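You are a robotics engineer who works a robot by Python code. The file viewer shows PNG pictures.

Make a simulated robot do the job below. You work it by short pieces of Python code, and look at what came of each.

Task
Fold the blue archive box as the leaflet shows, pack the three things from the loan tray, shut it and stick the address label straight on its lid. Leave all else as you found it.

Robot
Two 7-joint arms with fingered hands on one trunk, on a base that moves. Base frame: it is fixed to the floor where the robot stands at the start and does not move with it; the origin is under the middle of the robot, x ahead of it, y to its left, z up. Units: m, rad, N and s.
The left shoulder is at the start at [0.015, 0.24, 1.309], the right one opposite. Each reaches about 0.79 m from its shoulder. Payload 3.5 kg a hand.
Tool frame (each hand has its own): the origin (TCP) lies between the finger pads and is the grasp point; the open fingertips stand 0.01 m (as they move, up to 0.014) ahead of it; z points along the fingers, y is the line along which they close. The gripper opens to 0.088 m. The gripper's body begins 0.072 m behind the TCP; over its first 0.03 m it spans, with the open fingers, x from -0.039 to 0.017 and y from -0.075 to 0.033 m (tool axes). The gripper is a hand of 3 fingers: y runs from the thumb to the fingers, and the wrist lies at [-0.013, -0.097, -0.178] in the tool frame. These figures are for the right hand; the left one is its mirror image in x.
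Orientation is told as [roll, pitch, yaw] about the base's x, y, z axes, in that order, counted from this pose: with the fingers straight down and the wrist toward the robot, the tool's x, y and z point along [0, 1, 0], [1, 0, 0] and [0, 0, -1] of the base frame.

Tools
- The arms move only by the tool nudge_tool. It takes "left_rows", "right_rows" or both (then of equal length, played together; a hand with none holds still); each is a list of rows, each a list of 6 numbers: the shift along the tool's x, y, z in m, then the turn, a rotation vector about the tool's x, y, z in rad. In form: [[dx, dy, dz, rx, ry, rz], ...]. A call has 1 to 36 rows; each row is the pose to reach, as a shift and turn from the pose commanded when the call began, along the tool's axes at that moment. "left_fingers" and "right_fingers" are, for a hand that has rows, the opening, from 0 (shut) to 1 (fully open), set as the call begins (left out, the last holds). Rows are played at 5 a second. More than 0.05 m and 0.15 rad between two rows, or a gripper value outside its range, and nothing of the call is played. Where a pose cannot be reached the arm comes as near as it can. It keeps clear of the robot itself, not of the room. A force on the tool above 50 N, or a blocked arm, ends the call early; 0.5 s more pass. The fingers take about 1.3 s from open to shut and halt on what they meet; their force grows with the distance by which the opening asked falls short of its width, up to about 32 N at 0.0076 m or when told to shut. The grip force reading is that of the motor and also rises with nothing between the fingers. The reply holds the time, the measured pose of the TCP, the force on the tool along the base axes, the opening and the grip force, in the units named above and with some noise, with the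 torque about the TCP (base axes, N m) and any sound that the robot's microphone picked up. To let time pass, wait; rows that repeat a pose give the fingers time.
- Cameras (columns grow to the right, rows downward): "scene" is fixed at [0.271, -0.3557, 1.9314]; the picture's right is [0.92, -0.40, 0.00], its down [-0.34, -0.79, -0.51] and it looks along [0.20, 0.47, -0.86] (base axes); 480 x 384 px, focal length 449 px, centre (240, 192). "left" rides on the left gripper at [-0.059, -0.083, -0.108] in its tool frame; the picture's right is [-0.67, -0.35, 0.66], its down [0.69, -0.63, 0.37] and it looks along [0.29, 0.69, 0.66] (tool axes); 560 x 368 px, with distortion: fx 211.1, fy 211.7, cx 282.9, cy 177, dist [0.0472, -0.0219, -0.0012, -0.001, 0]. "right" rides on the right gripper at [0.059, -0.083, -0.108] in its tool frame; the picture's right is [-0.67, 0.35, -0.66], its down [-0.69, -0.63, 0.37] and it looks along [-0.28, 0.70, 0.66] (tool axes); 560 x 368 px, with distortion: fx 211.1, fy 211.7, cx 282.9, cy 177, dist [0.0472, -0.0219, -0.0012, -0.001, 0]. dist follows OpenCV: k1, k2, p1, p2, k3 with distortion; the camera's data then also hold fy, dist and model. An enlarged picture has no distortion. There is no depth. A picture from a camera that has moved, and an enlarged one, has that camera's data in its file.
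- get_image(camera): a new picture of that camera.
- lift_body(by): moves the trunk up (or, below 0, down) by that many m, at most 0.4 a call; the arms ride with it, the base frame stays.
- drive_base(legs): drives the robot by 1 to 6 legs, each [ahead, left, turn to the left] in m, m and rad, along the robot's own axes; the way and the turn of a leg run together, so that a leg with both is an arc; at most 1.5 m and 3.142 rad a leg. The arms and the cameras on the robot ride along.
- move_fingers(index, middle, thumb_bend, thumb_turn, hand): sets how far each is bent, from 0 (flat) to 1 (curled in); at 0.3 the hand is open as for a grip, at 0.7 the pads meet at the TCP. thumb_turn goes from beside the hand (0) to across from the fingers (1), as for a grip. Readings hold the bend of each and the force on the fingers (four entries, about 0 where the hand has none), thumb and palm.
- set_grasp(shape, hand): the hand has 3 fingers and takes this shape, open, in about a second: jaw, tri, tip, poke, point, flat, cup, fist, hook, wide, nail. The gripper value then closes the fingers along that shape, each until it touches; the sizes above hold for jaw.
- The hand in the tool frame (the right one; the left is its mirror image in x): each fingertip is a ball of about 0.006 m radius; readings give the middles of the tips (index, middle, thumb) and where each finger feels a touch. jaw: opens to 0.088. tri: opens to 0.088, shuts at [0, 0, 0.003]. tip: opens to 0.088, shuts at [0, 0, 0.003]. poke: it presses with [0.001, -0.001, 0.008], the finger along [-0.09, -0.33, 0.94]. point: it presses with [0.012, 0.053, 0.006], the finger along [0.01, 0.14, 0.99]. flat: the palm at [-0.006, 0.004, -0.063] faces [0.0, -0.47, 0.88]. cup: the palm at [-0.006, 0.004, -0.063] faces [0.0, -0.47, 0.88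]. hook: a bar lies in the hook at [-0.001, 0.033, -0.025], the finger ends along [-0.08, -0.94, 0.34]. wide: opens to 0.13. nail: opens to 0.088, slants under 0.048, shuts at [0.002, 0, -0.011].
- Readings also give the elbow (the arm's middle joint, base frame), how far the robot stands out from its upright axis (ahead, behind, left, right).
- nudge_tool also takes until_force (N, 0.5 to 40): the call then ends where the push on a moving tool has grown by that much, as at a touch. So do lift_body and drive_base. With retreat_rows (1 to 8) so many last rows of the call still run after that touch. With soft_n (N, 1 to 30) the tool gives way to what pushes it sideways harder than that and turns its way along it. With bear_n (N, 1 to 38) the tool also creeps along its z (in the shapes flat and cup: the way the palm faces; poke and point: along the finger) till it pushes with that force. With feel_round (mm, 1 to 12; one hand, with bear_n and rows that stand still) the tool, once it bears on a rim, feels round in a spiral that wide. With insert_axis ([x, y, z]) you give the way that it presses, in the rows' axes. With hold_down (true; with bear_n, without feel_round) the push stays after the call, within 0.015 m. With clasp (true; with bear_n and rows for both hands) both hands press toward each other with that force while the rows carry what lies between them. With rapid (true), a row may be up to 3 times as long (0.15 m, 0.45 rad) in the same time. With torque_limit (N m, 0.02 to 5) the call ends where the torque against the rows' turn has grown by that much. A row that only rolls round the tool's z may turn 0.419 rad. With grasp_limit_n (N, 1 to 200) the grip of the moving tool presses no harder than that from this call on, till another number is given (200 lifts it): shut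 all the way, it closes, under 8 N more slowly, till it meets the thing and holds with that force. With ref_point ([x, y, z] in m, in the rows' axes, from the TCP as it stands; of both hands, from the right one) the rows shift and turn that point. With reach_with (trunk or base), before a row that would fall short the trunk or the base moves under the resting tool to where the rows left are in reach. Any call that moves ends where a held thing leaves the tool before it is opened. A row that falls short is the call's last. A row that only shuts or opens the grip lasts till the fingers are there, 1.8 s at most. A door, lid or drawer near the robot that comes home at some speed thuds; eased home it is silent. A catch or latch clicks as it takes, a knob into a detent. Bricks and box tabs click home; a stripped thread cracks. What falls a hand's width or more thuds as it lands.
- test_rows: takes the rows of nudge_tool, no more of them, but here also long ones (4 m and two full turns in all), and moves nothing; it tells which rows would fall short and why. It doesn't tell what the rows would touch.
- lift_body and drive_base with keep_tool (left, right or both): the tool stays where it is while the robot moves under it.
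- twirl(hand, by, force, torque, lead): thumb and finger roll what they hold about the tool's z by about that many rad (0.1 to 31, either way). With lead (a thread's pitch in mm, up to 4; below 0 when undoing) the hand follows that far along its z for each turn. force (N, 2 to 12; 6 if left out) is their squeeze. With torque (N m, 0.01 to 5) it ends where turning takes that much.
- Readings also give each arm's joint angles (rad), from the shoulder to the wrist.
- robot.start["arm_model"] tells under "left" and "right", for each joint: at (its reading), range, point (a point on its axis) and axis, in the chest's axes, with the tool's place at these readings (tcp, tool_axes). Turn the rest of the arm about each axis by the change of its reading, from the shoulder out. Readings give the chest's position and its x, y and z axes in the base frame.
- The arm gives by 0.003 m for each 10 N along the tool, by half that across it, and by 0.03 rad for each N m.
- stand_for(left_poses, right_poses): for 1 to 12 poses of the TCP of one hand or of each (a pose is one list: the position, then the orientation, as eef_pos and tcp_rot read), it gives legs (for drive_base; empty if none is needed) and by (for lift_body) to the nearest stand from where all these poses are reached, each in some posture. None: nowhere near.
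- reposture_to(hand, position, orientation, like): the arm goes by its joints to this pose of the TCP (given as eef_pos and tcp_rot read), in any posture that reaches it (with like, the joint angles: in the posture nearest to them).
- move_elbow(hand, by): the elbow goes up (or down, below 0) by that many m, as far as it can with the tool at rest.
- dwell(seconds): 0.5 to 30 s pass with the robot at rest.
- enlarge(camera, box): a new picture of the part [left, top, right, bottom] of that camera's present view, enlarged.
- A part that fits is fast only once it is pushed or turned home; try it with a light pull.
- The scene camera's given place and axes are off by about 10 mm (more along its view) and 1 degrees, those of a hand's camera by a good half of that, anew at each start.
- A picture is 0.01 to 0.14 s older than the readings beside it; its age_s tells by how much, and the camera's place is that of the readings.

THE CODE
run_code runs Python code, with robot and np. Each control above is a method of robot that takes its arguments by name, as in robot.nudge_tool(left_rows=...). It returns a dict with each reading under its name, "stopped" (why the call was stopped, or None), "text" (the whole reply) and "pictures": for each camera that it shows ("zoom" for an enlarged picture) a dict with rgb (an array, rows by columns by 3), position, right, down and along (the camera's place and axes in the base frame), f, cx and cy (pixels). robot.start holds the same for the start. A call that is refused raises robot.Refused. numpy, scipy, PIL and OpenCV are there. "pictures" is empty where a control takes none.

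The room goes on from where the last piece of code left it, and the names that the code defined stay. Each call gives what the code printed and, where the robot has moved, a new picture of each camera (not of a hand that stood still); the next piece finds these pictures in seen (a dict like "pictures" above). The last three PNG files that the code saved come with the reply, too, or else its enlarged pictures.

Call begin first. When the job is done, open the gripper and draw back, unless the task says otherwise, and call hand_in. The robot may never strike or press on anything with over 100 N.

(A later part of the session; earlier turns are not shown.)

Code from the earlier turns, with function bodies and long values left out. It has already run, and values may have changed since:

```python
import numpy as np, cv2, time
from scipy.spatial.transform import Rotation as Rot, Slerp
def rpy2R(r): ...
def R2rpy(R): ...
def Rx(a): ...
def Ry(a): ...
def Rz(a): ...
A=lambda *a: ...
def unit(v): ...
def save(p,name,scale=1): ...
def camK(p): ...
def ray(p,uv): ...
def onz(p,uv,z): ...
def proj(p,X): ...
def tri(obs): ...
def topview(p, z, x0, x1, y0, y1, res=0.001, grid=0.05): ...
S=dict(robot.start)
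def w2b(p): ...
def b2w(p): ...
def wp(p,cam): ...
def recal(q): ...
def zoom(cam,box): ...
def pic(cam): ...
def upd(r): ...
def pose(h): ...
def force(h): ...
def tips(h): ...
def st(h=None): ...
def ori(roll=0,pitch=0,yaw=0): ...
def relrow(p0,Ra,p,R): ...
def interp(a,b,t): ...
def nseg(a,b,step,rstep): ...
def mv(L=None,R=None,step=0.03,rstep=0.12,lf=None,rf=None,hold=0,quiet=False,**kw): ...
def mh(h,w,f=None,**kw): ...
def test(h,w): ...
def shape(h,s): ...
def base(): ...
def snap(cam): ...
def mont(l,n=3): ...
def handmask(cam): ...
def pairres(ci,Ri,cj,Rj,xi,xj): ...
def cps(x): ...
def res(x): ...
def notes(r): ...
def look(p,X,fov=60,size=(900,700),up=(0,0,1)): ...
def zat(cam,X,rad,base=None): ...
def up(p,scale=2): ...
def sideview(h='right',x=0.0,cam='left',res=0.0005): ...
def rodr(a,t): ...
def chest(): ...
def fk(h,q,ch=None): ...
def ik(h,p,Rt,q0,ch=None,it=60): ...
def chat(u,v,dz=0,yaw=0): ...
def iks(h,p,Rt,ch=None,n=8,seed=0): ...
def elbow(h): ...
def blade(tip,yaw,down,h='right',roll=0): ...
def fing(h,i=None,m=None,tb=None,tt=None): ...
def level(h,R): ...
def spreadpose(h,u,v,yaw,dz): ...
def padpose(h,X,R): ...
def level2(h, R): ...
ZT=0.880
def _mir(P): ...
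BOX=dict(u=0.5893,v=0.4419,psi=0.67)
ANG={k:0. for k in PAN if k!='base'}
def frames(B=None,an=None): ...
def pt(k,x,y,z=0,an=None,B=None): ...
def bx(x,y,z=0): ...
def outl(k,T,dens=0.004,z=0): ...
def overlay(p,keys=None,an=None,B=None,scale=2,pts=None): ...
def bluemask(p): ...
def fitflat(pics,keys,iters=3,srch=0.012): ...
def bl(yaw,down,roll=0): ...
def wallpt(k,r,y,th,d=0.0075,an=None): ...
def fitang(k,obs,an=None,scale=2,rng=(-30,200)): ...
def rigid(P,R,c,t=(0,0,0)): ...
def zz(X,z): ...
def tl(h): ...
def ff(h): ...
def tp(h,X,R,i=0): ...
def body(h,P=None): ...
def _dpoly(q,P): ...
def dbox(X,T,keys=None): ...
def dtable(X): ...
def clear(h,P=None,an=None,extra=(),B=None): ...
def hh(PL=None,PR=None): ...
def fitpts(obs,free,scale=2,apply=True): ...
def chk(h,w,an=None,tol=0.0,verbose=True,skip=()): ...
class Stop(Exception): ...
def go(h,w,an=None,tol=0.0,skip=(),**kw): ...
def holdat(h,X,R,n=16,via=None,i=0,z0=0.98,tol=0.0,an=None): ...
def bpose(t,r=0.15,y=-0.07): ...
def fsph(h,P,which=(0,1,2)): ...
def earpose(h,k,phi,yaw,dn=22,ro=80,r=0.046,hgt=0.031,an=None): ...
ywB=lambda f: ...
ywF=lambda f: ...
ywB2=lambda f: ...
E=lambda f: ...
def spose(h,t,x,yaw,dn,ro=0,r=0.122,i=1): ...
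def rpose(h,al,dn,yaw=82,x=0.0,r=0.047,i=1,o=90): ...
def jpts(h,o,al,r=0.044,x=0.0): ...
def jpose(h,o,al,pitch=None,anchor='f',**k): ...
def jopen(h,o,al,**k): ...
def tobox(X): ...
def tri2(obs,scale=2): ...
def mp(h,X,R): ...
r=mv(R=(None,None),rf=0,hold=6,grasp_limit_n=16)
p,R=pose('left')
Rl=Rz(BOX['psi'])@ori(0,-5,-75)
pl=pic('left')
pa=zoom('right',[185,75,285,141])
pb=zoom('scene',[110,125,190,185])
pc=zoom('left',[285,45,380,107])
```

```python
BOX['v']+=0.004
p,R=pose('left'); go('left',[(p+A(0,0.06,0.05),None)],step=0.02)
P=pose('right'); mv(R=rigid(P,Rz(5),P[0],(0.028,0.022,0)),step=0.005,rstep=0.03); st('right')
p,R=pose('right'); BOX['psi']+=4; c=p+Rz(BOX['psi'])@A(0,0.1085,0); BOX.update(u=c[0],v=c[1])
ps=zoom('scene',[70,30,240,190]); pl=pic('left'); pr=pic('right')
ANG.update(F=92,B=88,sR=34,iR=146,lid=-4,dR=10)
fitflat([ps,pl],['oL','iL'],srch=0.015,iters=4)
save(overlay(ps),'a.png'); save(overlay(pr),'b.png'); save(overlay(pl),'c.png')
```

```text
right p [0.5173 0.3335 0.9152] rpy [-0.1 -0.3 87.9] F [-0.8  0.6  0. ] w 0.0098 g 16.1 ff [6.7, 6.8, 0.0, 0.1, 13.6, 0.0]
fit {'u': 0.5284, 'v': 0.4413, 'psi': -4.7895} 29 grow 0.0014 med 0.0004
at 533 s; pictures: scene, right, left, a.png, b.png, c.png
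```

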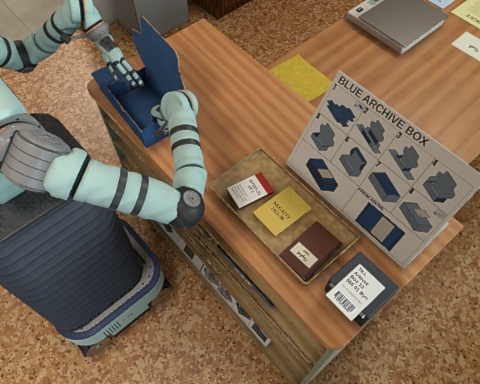

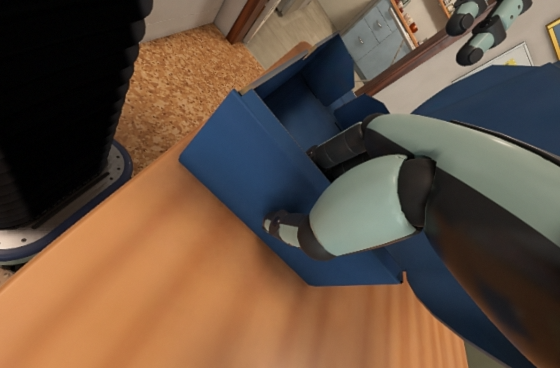

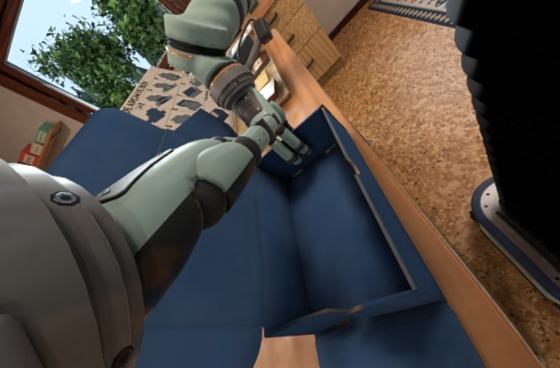

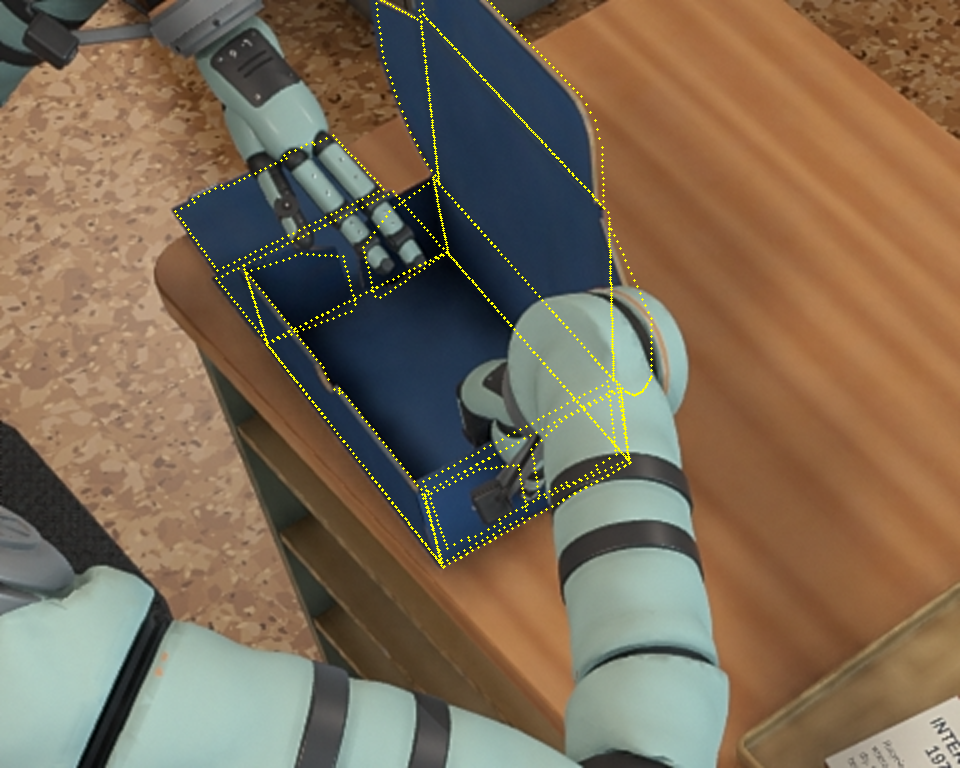

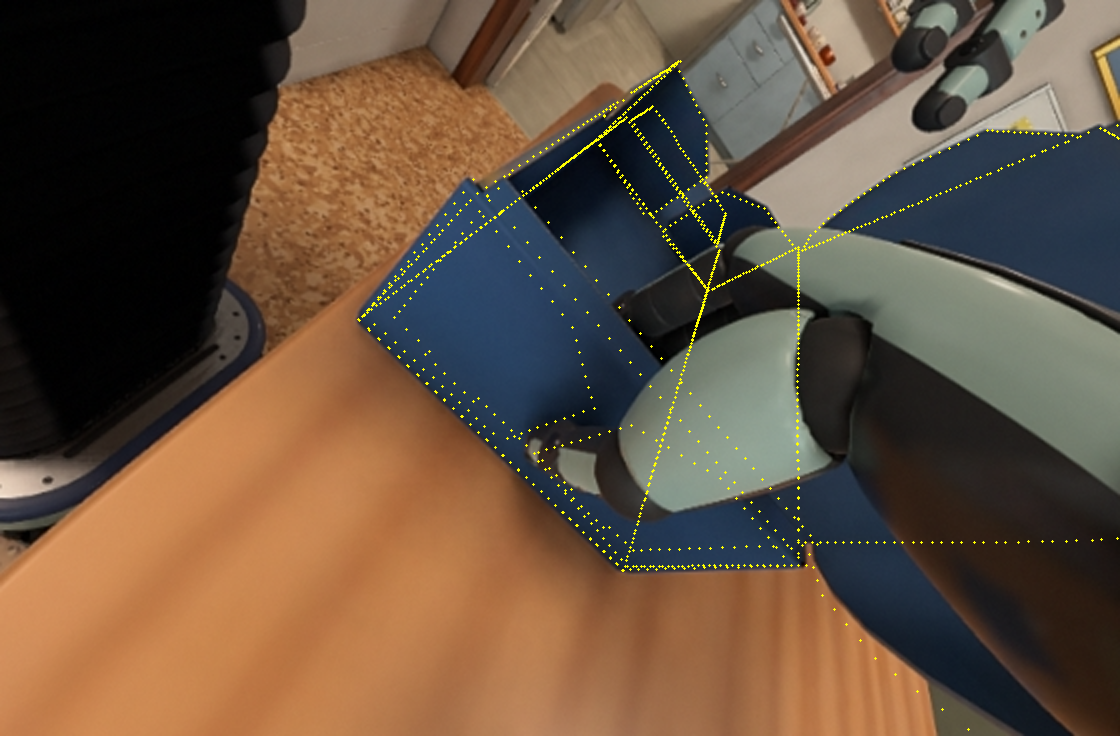

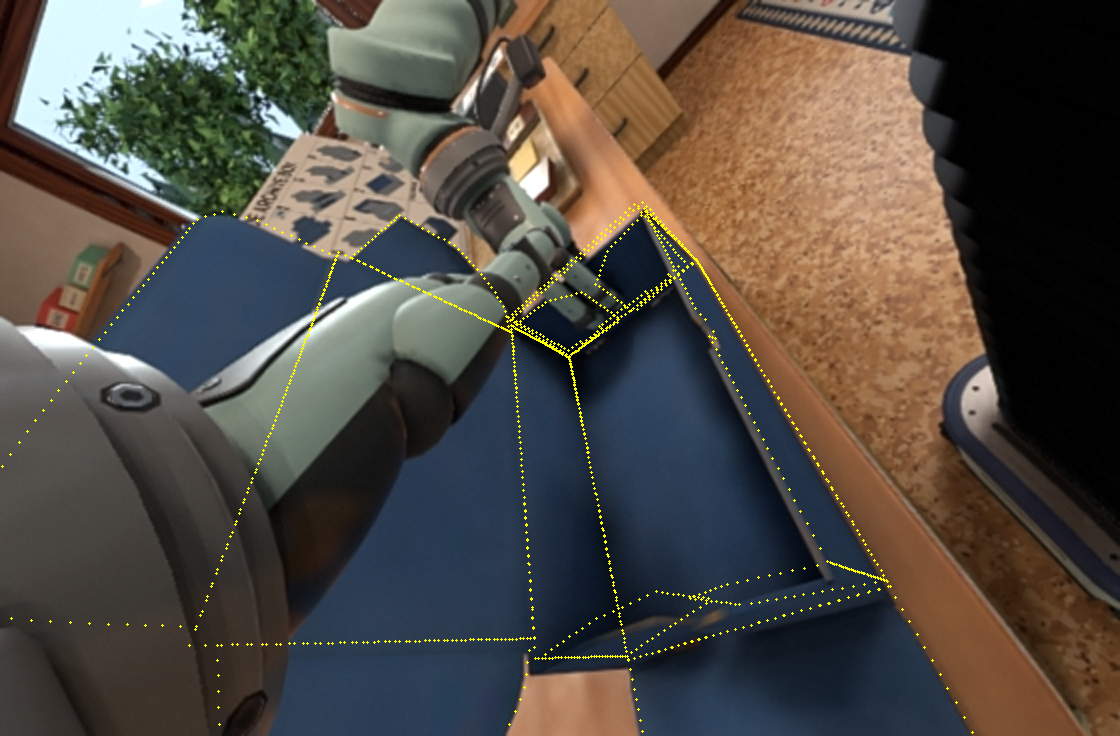

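```python
BOX['v']+=0.002
Rl=bl(-84+BOX['psi'],22,0)
P1=mp('left',bx(-0.042,-0.112,0.105),Rl); P2=mp('left',bx(-0.042,-0.112,0.08),Rl)
P3=mp('left',bx(-0.042,-0.112,0.068),Rl)
print(clear('left',P3,extra=fsph('left',P3,(2,))),hh(P3,None))
rs=[c for k,(c,r_) in fsph('right',pose('right'))]+[body('right')[k][0] for k in ('knI','palm','thb','strut')]
ls=[c for k,(c,r_) in fsph('left',P3)]+[body('left')[k][0] for k in ('knI','knM')]
print('finger gap',min(np.linalg.norm(a-b) for a in rs for b in ls))
go('left',[mp('left',bx(-0.042,-0.05,0.12),Rl),P1,P2],step=0.02); st('left')
mv(R=(None,None),rf=0,hold=3,grasp_limit_n=4); st('right')
r=mv(L=mp('left',bx(-0.042,-0.112,0.055),Rl),step=0.002,until_force=4); st(); print([tobox(t) for t in tips('left')])
save(zoom('right',[150,40,310,170]),'a.png',2)
```

```text
[(-0.008, 'flange', 'F'), (-0.007, 'thb', 'F'), (-0.007, 'wrist0', 'F')] (0.035, 'knM', 'knI')
finger gap 0.027253160883854485
left p [0.4761 0.4004 0.9172] rpy [  0.1 -25.  -88.9] F [-0.5  0.3  0.4] w 0.0311 g 0.1 ff [0.0, 0.0, 0.0, 0.1, 0.0, 0.0]
right p [0.517  0.3332 0.9155] rpy [-0.  -0.2 87.9] F [-0.4  0.3 -0.1] w 0.0081 g 4.3 ff [0.9, 1.6, 0.0, 0.0, 2.8, 0.0]
  > stopped in row 7 (left hand): the force on the tool changed by as much as was asked; the commanded pose now lies on the row's line, as far along as the tool got
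   left off target by 0.0183 m 0.4 deg
left p [0.4762 0.4008 0.9097] rpy [ -0.  -25.4 -88.8] F [-0.3 -0.7  2.3] w 0.0316 g 1.5 ff [2.7, 0.2, 0.0, 0.0, 0.0, 0.0]
right p [0.5171 0.3335 0.9155] rpy [-0.  -0.2 87.9] F [-0.1  0.3  0.6] w 0.0077 g 4.5 ff [1.0, 2.5, 0.1, 0.1, 3.2, 0.0]
[array([-0.0477, -0.11  ,  0.0759]), array([-0.0322, -0.1162,  0.0739]), array([-0.0794, -0.0761,  0.0824])]
at 538 s; pictures: scene, left, a.png
```

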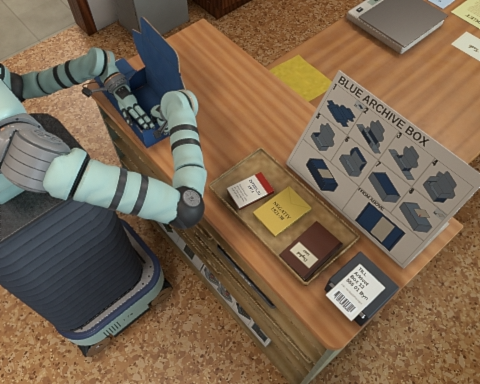

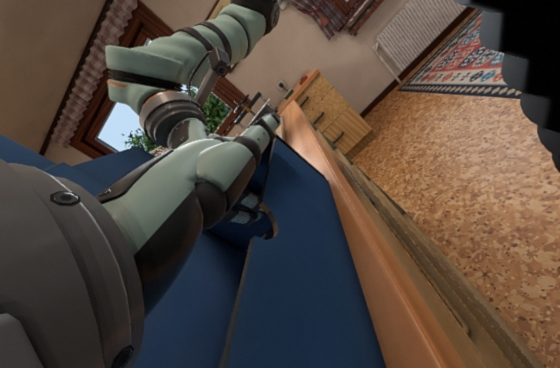

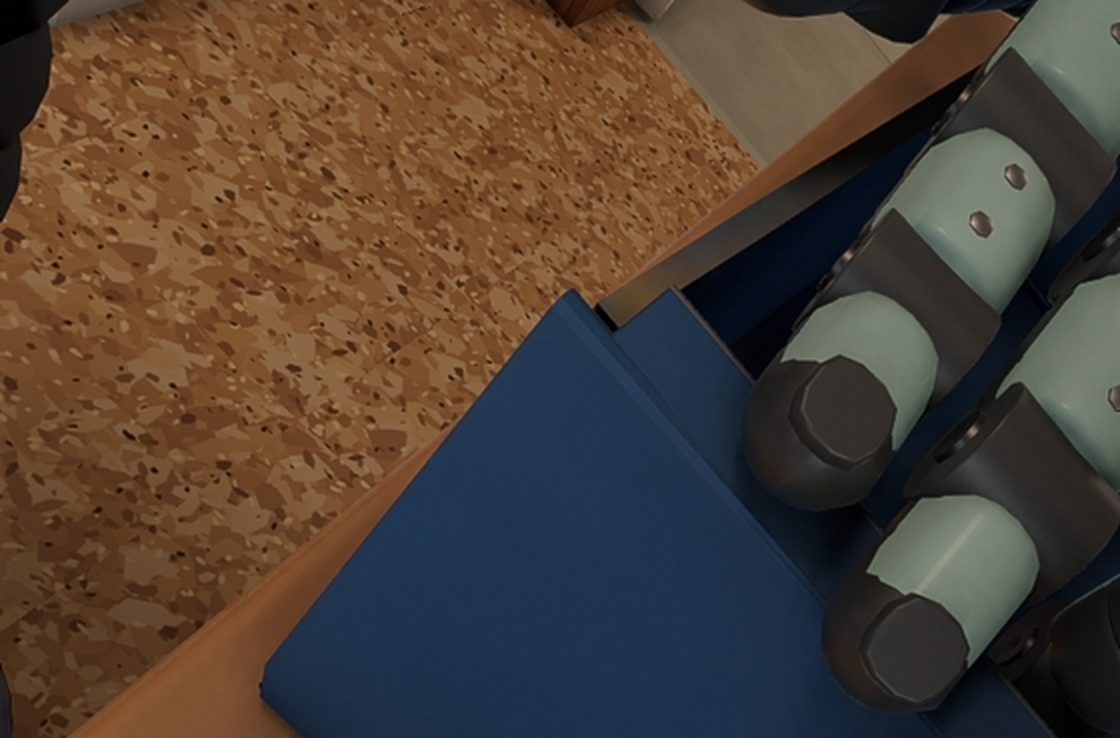

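```python
c=(tips('left')[0]+tips('left')[1])/2; ax=Rz(-84+BOX['psi'])@A(0,1,0)
mv(L=rigid(pose('left'),Rot.from_rotvec(ax*np.radians(7)).as_matrix(),c),step=0.004,rstep=0.04,quiet=True); st('left')
def push(h,d,n=1,**kw):
    """shift the commanded pose by d (work frame), keeping whatever deflection there is"""
    R=pose(h)[1]; rows=[[float(x) for x in np.r_[R.T@(np.array(d)*(j+1)/n),0,0,0]] for j in range(n)]; rows+=[rows[-1]]*kw.pop('hold',2)
    r=upd(robot.nudge_tool(**{h+'_rows':rows},**kw)); nt=notes(r)
    if nt: print('  >',nt[:300])
    return r
for k in range(9):
    r=push('left',(0,0,-0.002),2); t=[tobox(t) for t in tips('left')]
    print(k,np.round(force('left'),1),ff('left'),t[0],t[1],'R',np.round(force('right'),1),S['right_width'])
    if force('left')[2]>22 or 'click' in r['text'] or r['stopped']: break
save(zoom('right',[150,40,310,170]),'a.png',2)
```

```text
left p [0.4771 0.4059 0.9184] rpy [  0.3 -18.5 -88.9] F [0.3 0.2 2.6] w 0.0313 g 1.4 ff [2.8, 0.2, 0.0, 0.1, 0.0, 0.0]
0 [ 0.  -1.3  5. ] [3.1, 1.0, 0.0, 0.0, 0.0, 0.0] [-0.0481 -0.1101  0.0758] [-0.0326 -0.1161  0.0729] R [0.8 0.8 0.5] 0.0077
1 [-0.6 -2.3  5.4] [3.9, 2.4, 0.0, 0.1, 0.0, 0.1] [-0.0469 -0.1105  0.0749] [-0.0316 -0.1153  0.0708] R [0.3 0.9 0. ] 0.0077
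2 [ 0.1 -2.8  6.3] [4.6, 2.9, 0.0, 0.0, 0.0, 0.1] [-0.0473 -0.1109  0.0748] [-0.0328 -0.1161  0.0709] R [-1.   1.8 -0.7] 0.0085
3 [ 0.6 -0.5  8.2] [5.5, 2.4, 0.1, 0.1, 0.1, 0.0] [-0.047  -0.111   0.0755] [-0.0328 -0.1162  0.0725] R [0.1 1.5 0.3] 0.0073
4 [-0.2 -1.4  9.1] [5.8, 3.5, 0.0, 0.1, 0.0, 0.1] [-0.0482 -0.1121  0.0737] [-0.0315 -0.1171  0.0687] R [0.5 0.3 0.1] 0.0072
5 [-0.1 -1.5 11.6] [6.9, 4.0, 0.0, 0.1, 0.1, 0.1] [-0.0474 -0.1113  0.0741] [-0.0312 -0.1162  0.0699] R [ 0.7  1.5 -0.1] 0.0072
6 [-0.8 -1.5 10.8] [8.0, 5.1, 0.0, 0.0, 0.1, 0.1] [-0.0479 -0.1117  0.0744] [-0.032  -0.1177  0.0704] R [1.  1.4 0.4] 0.0073
7 [ 0.4 -3.3 13.9] [7.6, 7.1, 0.0, 0.0, 0.1, 0.0] [-0.0479 -0.1119  0.0744] [-0.0327 -0.1177  0.0704] R [ 0.3  0.6 -0.1] 0.0073
8 [ 0.3 -4.8 19. ] [6.2, 13.1, 0.1, 0.0, 0.1, 0.0] [-0.047  -0.112   0.0731] [-0.032  -0.1184  0.067 ] R [ 0.5  1.9 -0.2] 0.0073
at 551 s; pictures: scene, left, a.png
```

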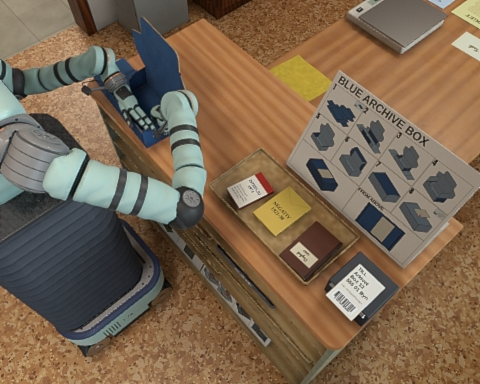

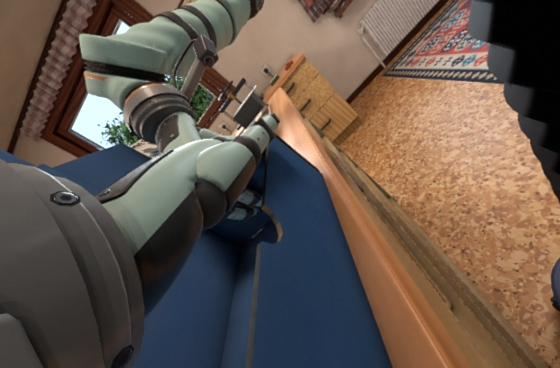

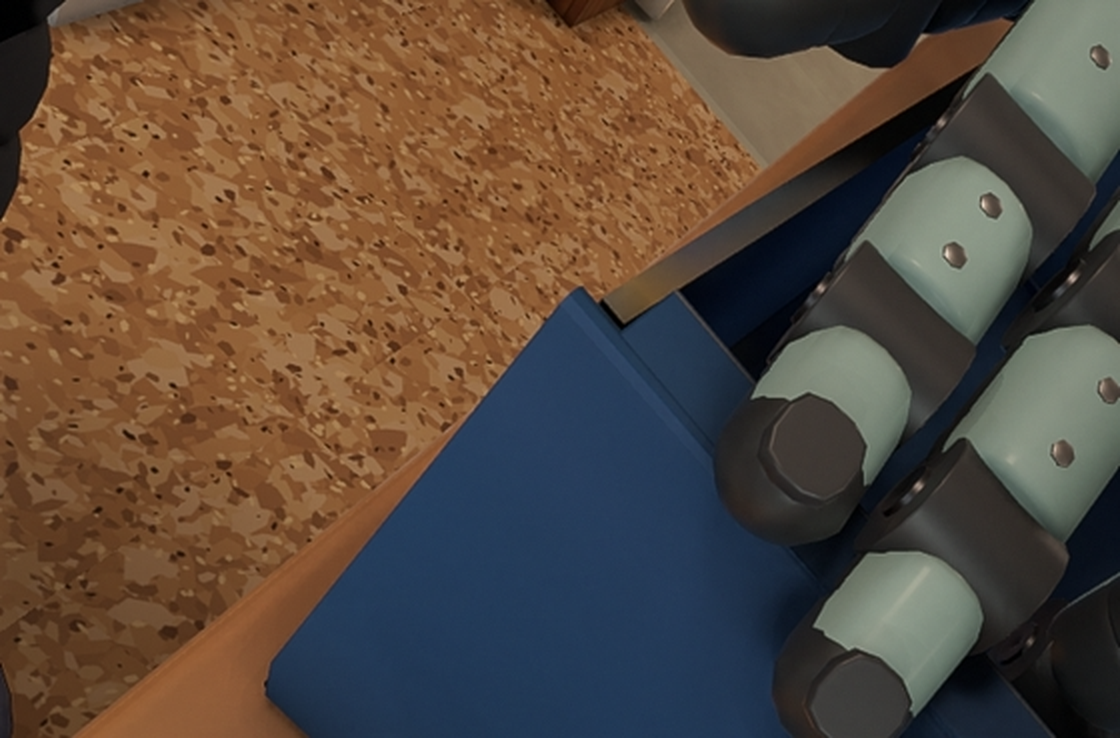

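```python
p,R=pose('left'); go('left',[(p+A(0,0.0,0.03),None),(p+A(-0.01,0.04,0.06),None)],step=0.015,tol=-0.01)
shape('left','poke'); print(tl('left'))
pa=zoom('right',[185,70,285,136]); pb=zoom('scene',[115,115,195,175]); save(pa,'a.png',2); save(pb,'b.png',2)
def pokesph(h,P):
    p,R=P; s=1 if h=='right' else -1
    L=[((0.002,0.012,-0.012),.007),((0.004,0.018,-0.028),.008),((0.005,0.023,-0.047),.007),((-0.011,0.029,-0.026),.008),((-0.011,0.028,-0.046),.007),((-0.009,0.005,-0.024),.008),((0.008,-0.012,-0.02),.008),((0.004,-0.035,-0.04),.009)]
    return [('pk%d'%i,(p+R@A(s*c[0],c[1],c[2]),r_)) for i,(c,r_) in enumerate(L)]
def gap(SA,SB): return min((round(float(np.linalg.norm(c1-c2)-r1-r2),3),k1,k2) for k1,(c1,r1) in SA for k2,(c2,r2) in SB)
SR=fsph('right',pose('right'))+list(body('right').items())
for yw in (-15,-30,-45):
    for pi in (-10,-20):
        Rl=Rz(BOX['psi'])@ori(0,pi,yw); P=tp('left',bx(-0.05,-0.106,0.072),Rl)
        print(yw,pi,gap(pokesph('left',P)+list(body('left',P).items()),SR),clear('left',P,extra=pokesph('left',P))[0],test('left',[(P[0]+A(0,0,0.03),Rl),P])[:80].split('\n')[0])
```

```text
left off target by 0.0074 m 2.2 deg
[[-0.0018 -0.0012  0.002 ]
 [ 0.0085 -0.003  -0.0352]
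 [-0.0126  0.0031 -0.032 ]]
-15 -10 (0.005, 'pk3', 'knI') (0.004, 'pk0', 'sR') every row is in reach
-15 -20 (0.009, 'pk3', 'knI') (0.005, 'pk6', 'sR') every row is in reach
-30 -10 (0.007, 'pk3', 'palm') (0.005, 'pk0', 'sR') every row is in reach
-30 -20 (0.011, 'pk3', 'palm') (0.006, 'pk0', 'sR') every row is in reach
-45 -10 (0.006, 'pk3', 'palm') (0.005, 'pk0', 'sR') every row is in reach
-45 -20 (0.009, 'pk3', 'palm') (0.006, 'pk0', 'sR') every row is in reach
at 553 s; pictures: scene, left, a.png, b.png
```

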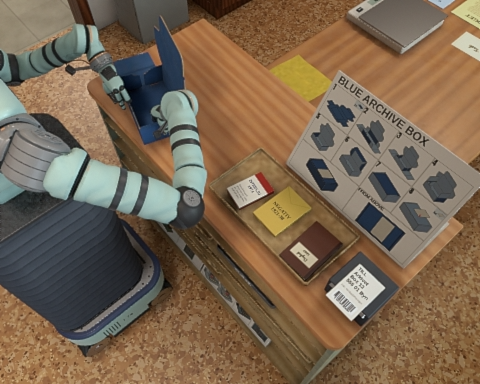

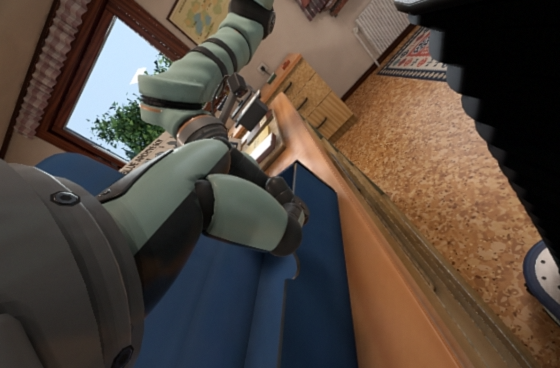

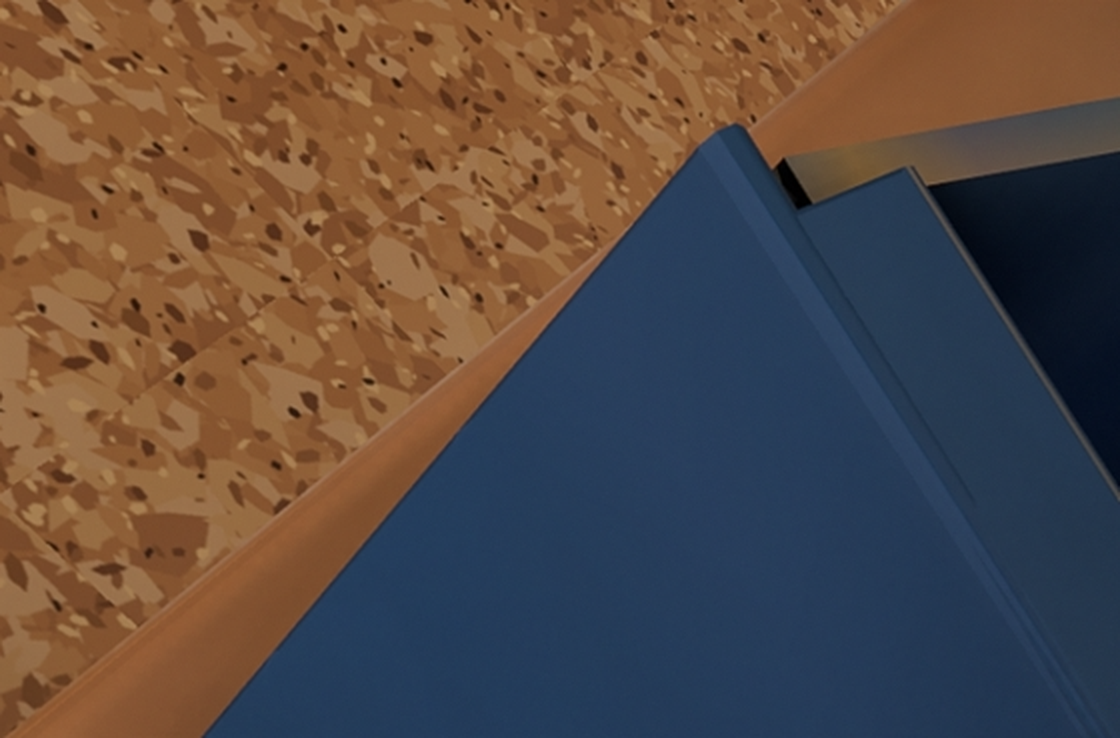

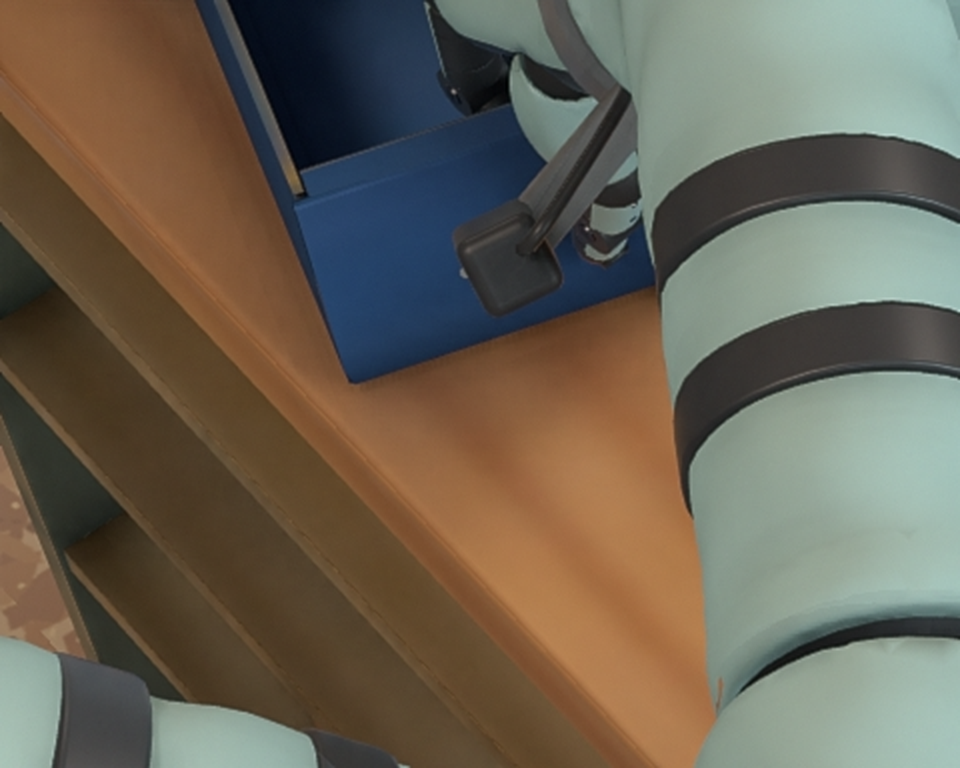

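```python
st()
p,R=pose('left'); mv(L=[(p+A(-0.005,0,0.06),None)],step=0.015); mv(L=[((0.47,0.56,1.04),ori(0,-5,-80))],step=0.025)
p,R=pose('right'); BOX['psi']=-18; c=p+Rz(BOX['psi'])@A(0,0.1085,0); BOX.update(u=c[0],v=c[1])
ps=zoom('scene',[80,25,240,190]); pl=pic('left'); pr=pic('right')
fitflat([ps,pl],['oL','iL'],srch=0.02,iters=5)
save(overlay(ps),'a.png'); save(overlay(pr),'b.png'); save(overlay(pl),'c.png')
```

```text
left p [0.4657 0.4445 0.9602] rpy [  0.3 -18.3 -88.9] F [-0.9  0.1 -0.2] w 0.0 g 0.0 ff [0.0, 0.0, 0.1, 0.0, 0.0, 0.0]
right p [0.5172 0.3335 0.9152] rpy [-0.1  0.  87.9] F [-0.8 -0.5 -0.4] w 0.0091 g 3.9 ff [2.7, 0.9, 0.1, 0.1, 3.7, 0.1]
fit {'u': 0.5467, 'v': 0.4407, 'psi': -17.2869} 55 grow -0.0001 med 0.0002
at 556 s; pictures: scene, left, a.png, b.png, c.png
```

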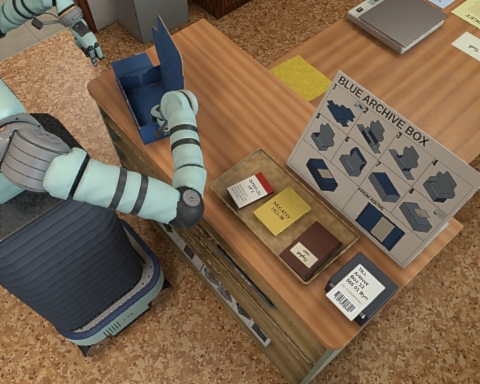

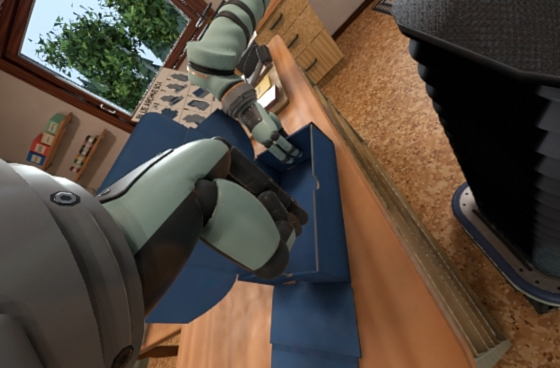

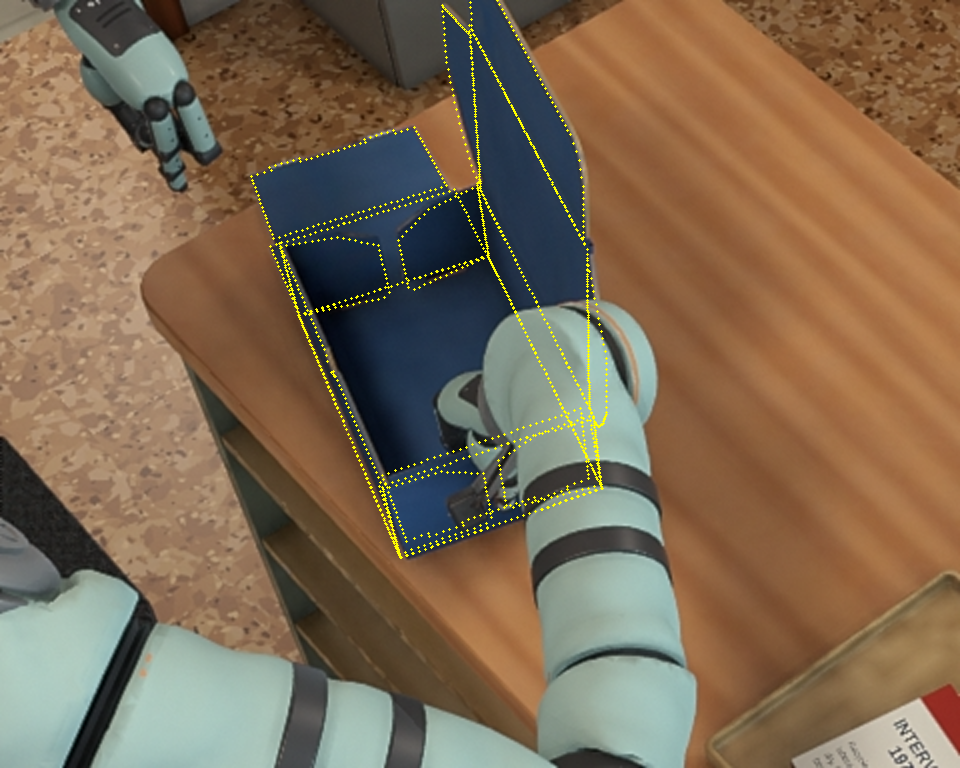

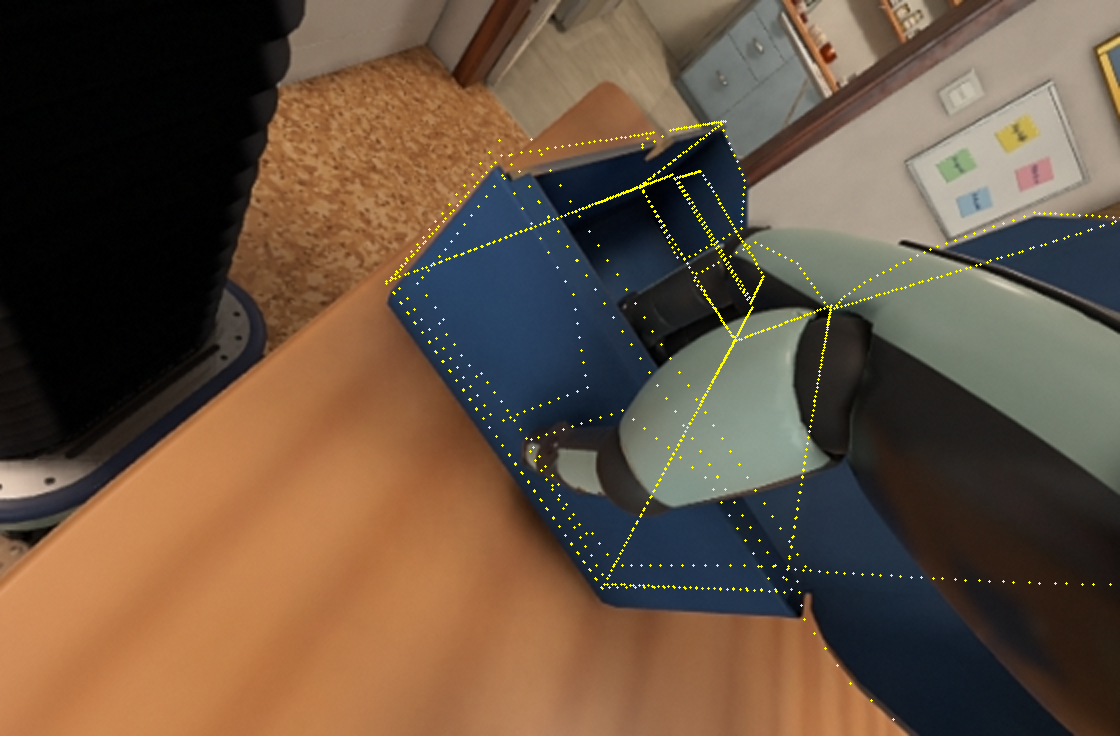

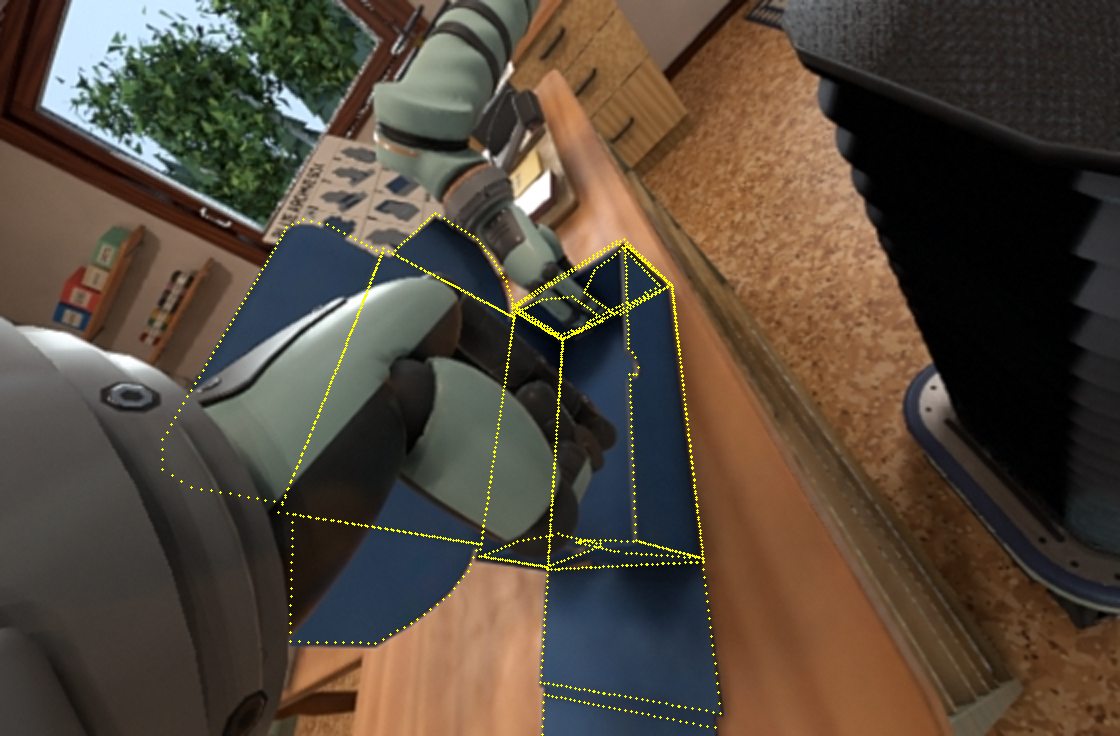

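```python
mv(R=(None,None),rf=0,hold=3,grasp_limit_n=20); st('right')
P=pose('right'); mv(R=rigid(P,Rz(8),P[0],(0.004,0.004,0)),step=0.005,rstep=0.03,hold=2)
P=pose('right'); mv(R=rigid(P,Rz(-4),P[0]),step=0.005,rstep=0.03,hold=2); st('right')
p,R=pose('right'); BOX['psi']=-3; c=p+Rz(BOX['psi'])@A(0,0.1085,0); BOX.update(u=c[0],v=c[1])
ps=zoom('scene',[80,25,240,190]); pl=pic('left'); pr=pic('right')
fitflat([ps,pl],['oL','iL'],srch=0.025,iters=5)
save(overlay(ps),'a.png'); pa=zoom('right',[185,70,285,136]); pc=zat('left',bx(-0.055,-0.105,0.06),0.035); save(pa,'b.png',2); save(pc,'c.png',2)
```

```text
right p [0.5172 0.3339 0.9152] rpy [-0.1  0.  87.9] F [0.4 0.1 0. ] w 0.0061 g 20.0 ff [11.6, 6.2, 0.0, 0.0, 17.7, 0.0]
right p [0.5218 0.3381 0.914 ] rpy [ 0.2 -0.2 91.8] F [ 0.4 -0.4  1.3] w 0.0065 g 19.7 ff [10.8, 7.4, 0.1, 0.1, 18.4, 0.0]
fit {'u': 0.5341, 'v': 0.4485, 'psi': -6.2053} 53 grow 0.0002 med 0.0004
at 560 s; pictures: scene, right, a.png, b.png, c.png
```

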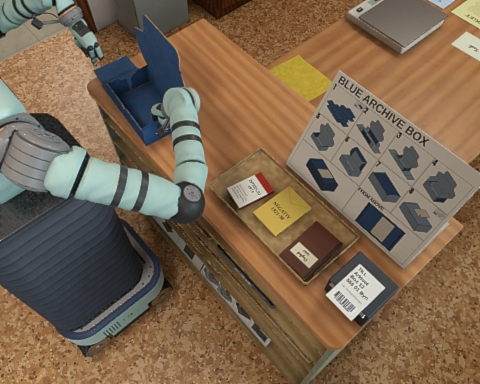

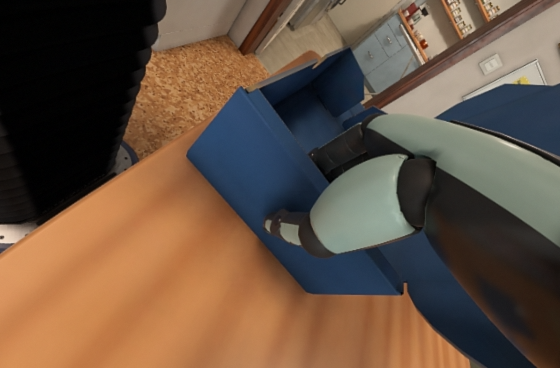

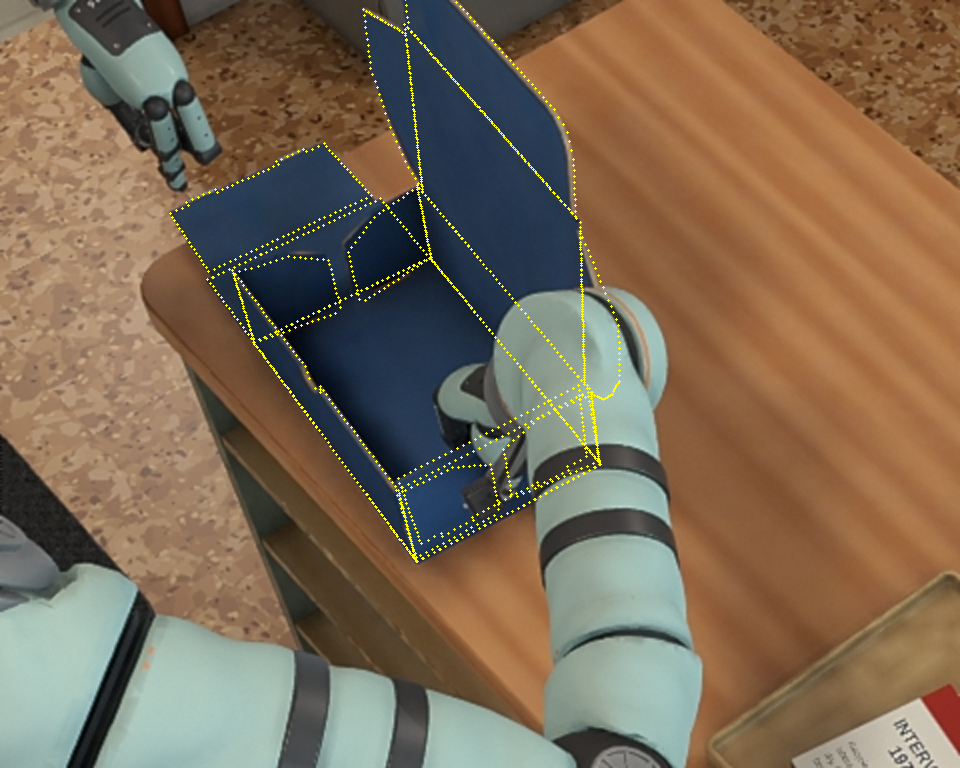

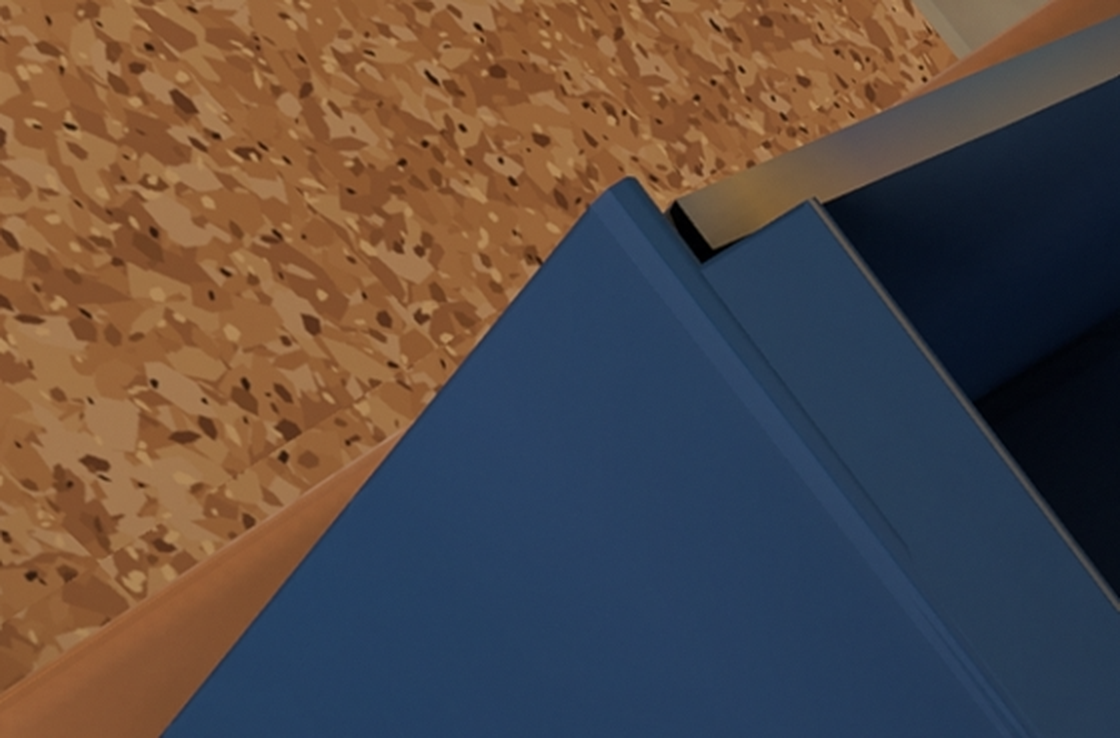

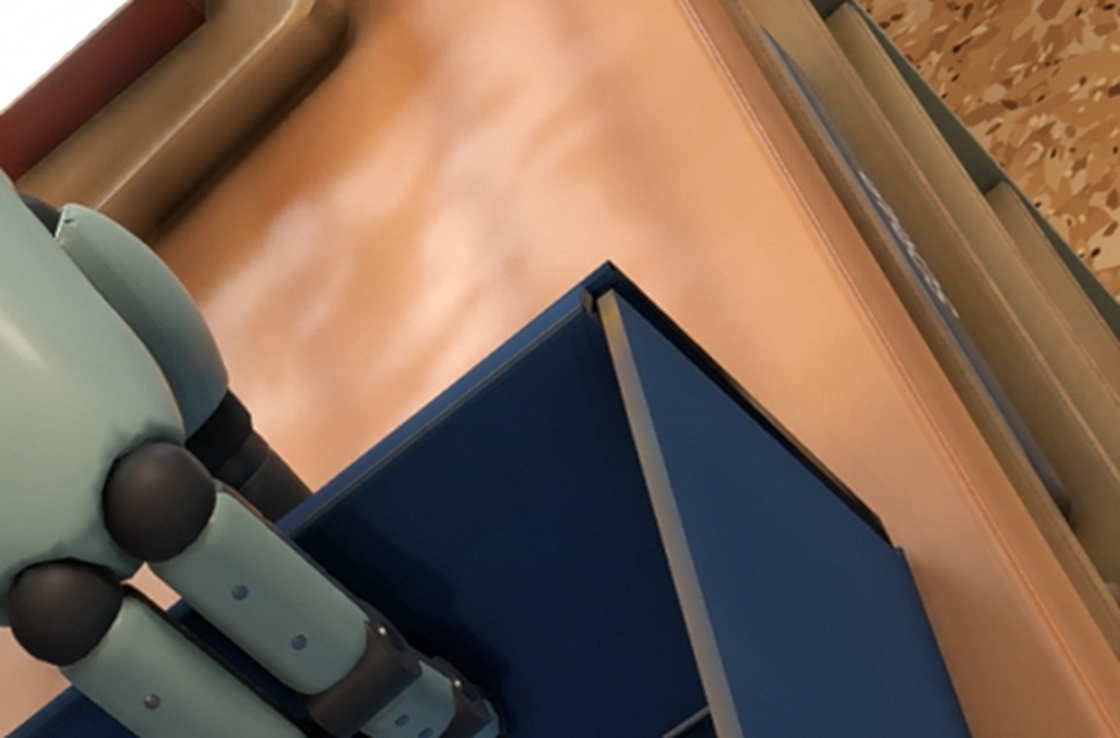

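```python
print('strip end',tri2([(pa,(811,200)),(pc,(583,293))]))
print('outer top',tri2([(pa,(632,178)),(pc,(609,264))]))
print('front wall corner',tri2([(pa,(678,200)),(pc,(611,291))]),tri2([(pa,(713,248)),(pc,(598,303))]))
c,v=ray(pa,(A(703,264)+.5)/2-.5); c=tobox(c); v=frames()['base'][0].T@v; print('root on plane x=-0.063',c+v*(-0.063-c[0])/v[0])
Rl=Rz(BOX['psi'])@ori(0,-8,-72)
go('left',[(bx(-0.005,0.02,0.10),Rl),(bx(0.0,0.01,0.06),Rl)],step=0.02)
pc=zat('left',bx(-0.025,-0.103,0.012),0.05); save(pc,'a.png',2)
```

```text
strip end (array([-0.0623, -0.1059,  0.0681]), array([0.0013, 0.0013]))
outer top (array([-0.0662, -0.1111,  0.0655]), array([0.0006, 0.0006]))
front wall corner (array([-0.065 , -0.1079,  0.0644]), array([0.0005, 0.0005])) (array([-0.0627, -0.1078,  0.0642]), array([0.0005, 0.0005]))
root on plane x=-0.063 [-0.063  -0.1039  0.0605]
   left off target by 0.0050 m 0.2 deg
at 562 s; pictures: scene, left, a.png
```

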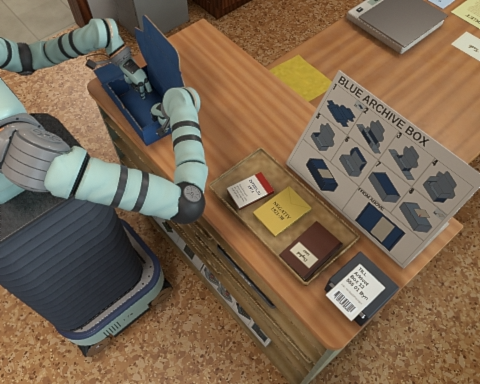

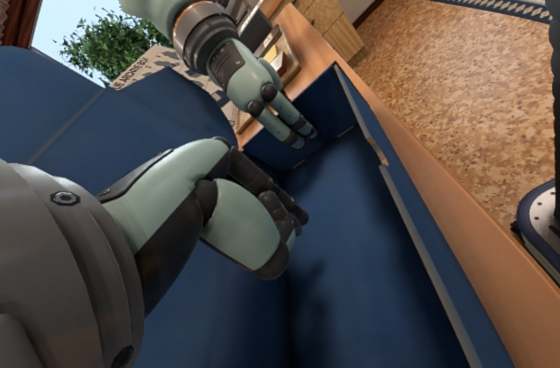

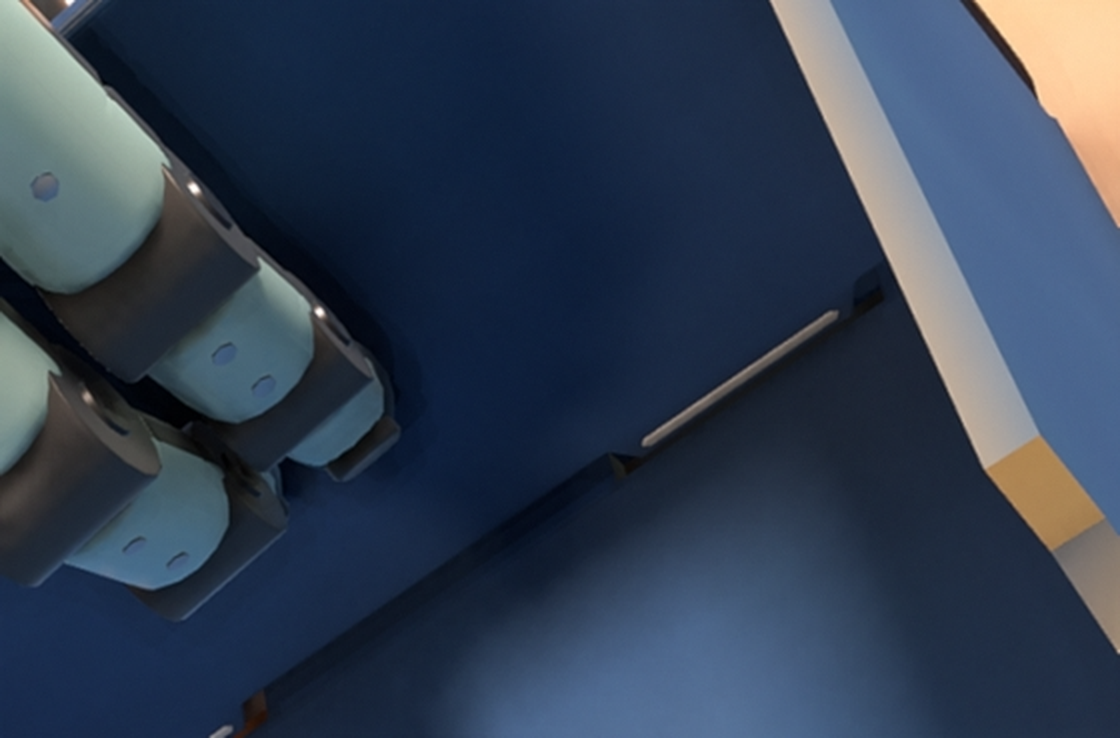

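```python
Rl=Rz(BOX['psi'])@ori(0,-18,-35)
SR=fsph('right',pose('right'))+list(body('right').items())
P=tp('left',bx(-0.049,-0.1066,0.074),Rl); print(gap(pokesph('left',P)+list(body('left',P).items()),SR))
p,R=pose('left')
go('left',[(p+A(0,0,0.05),None),tp('left',bx(-0.065,-0.06,0.11),Rl),tp('left',bx(-0.062,-0.1066,0.095),Rl),tp('left',bx(-0.049,-0.1066,0.084),Rl)],step=0.02)
mv(L=tp('left',bx(-0.049,-0.1066,0.082),Rl),hold=2,quiet=True); print(tobox(tips('left')[0]))
mv(R=(None,None),rf=0,hold=3,grasp_limit_n=5); st('right')
r=mv(L=tp('left',bx(-0.049,-0.1066,0.06),Rl),step=0.0015,until_force=3); st('left'); print(tobox(tips('left')[0]))
save(zoom('right',[170,50,300,150]),'a.png',2)
```

```text
(0.01, 'pk3', 'palm')
[-0.0492 -0.1062  0.0814]
right p [0.521  0.3374 0.9149] rpy [ 0.2 -0.2 91.9] F [-0.3 -0.4  1.3] w 0.0063 g 6.0 ff [3.0, 2.4, 0.0, 0.1, 5.3, 0.1]
  > stopped in row 6 (left hand): the force on the tool changed by as much as was asked; the commanded pose now lies on the row's line, as far along as the tool got
   left off target by 0.0172 m 0.2 deg
left p [0.4751 0.3488 0.961 ] rpy [  0.1 -18.2 -41.3] F [-1.  -0.5  2.6] w 0.0 g 0.1 ff [2.0, 0.1, 0.0, 0.1, 0.0, 0.0]
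[-0.048  -0.1077  0.0769]
at 569 s; pictures: scene, left, a.png
```

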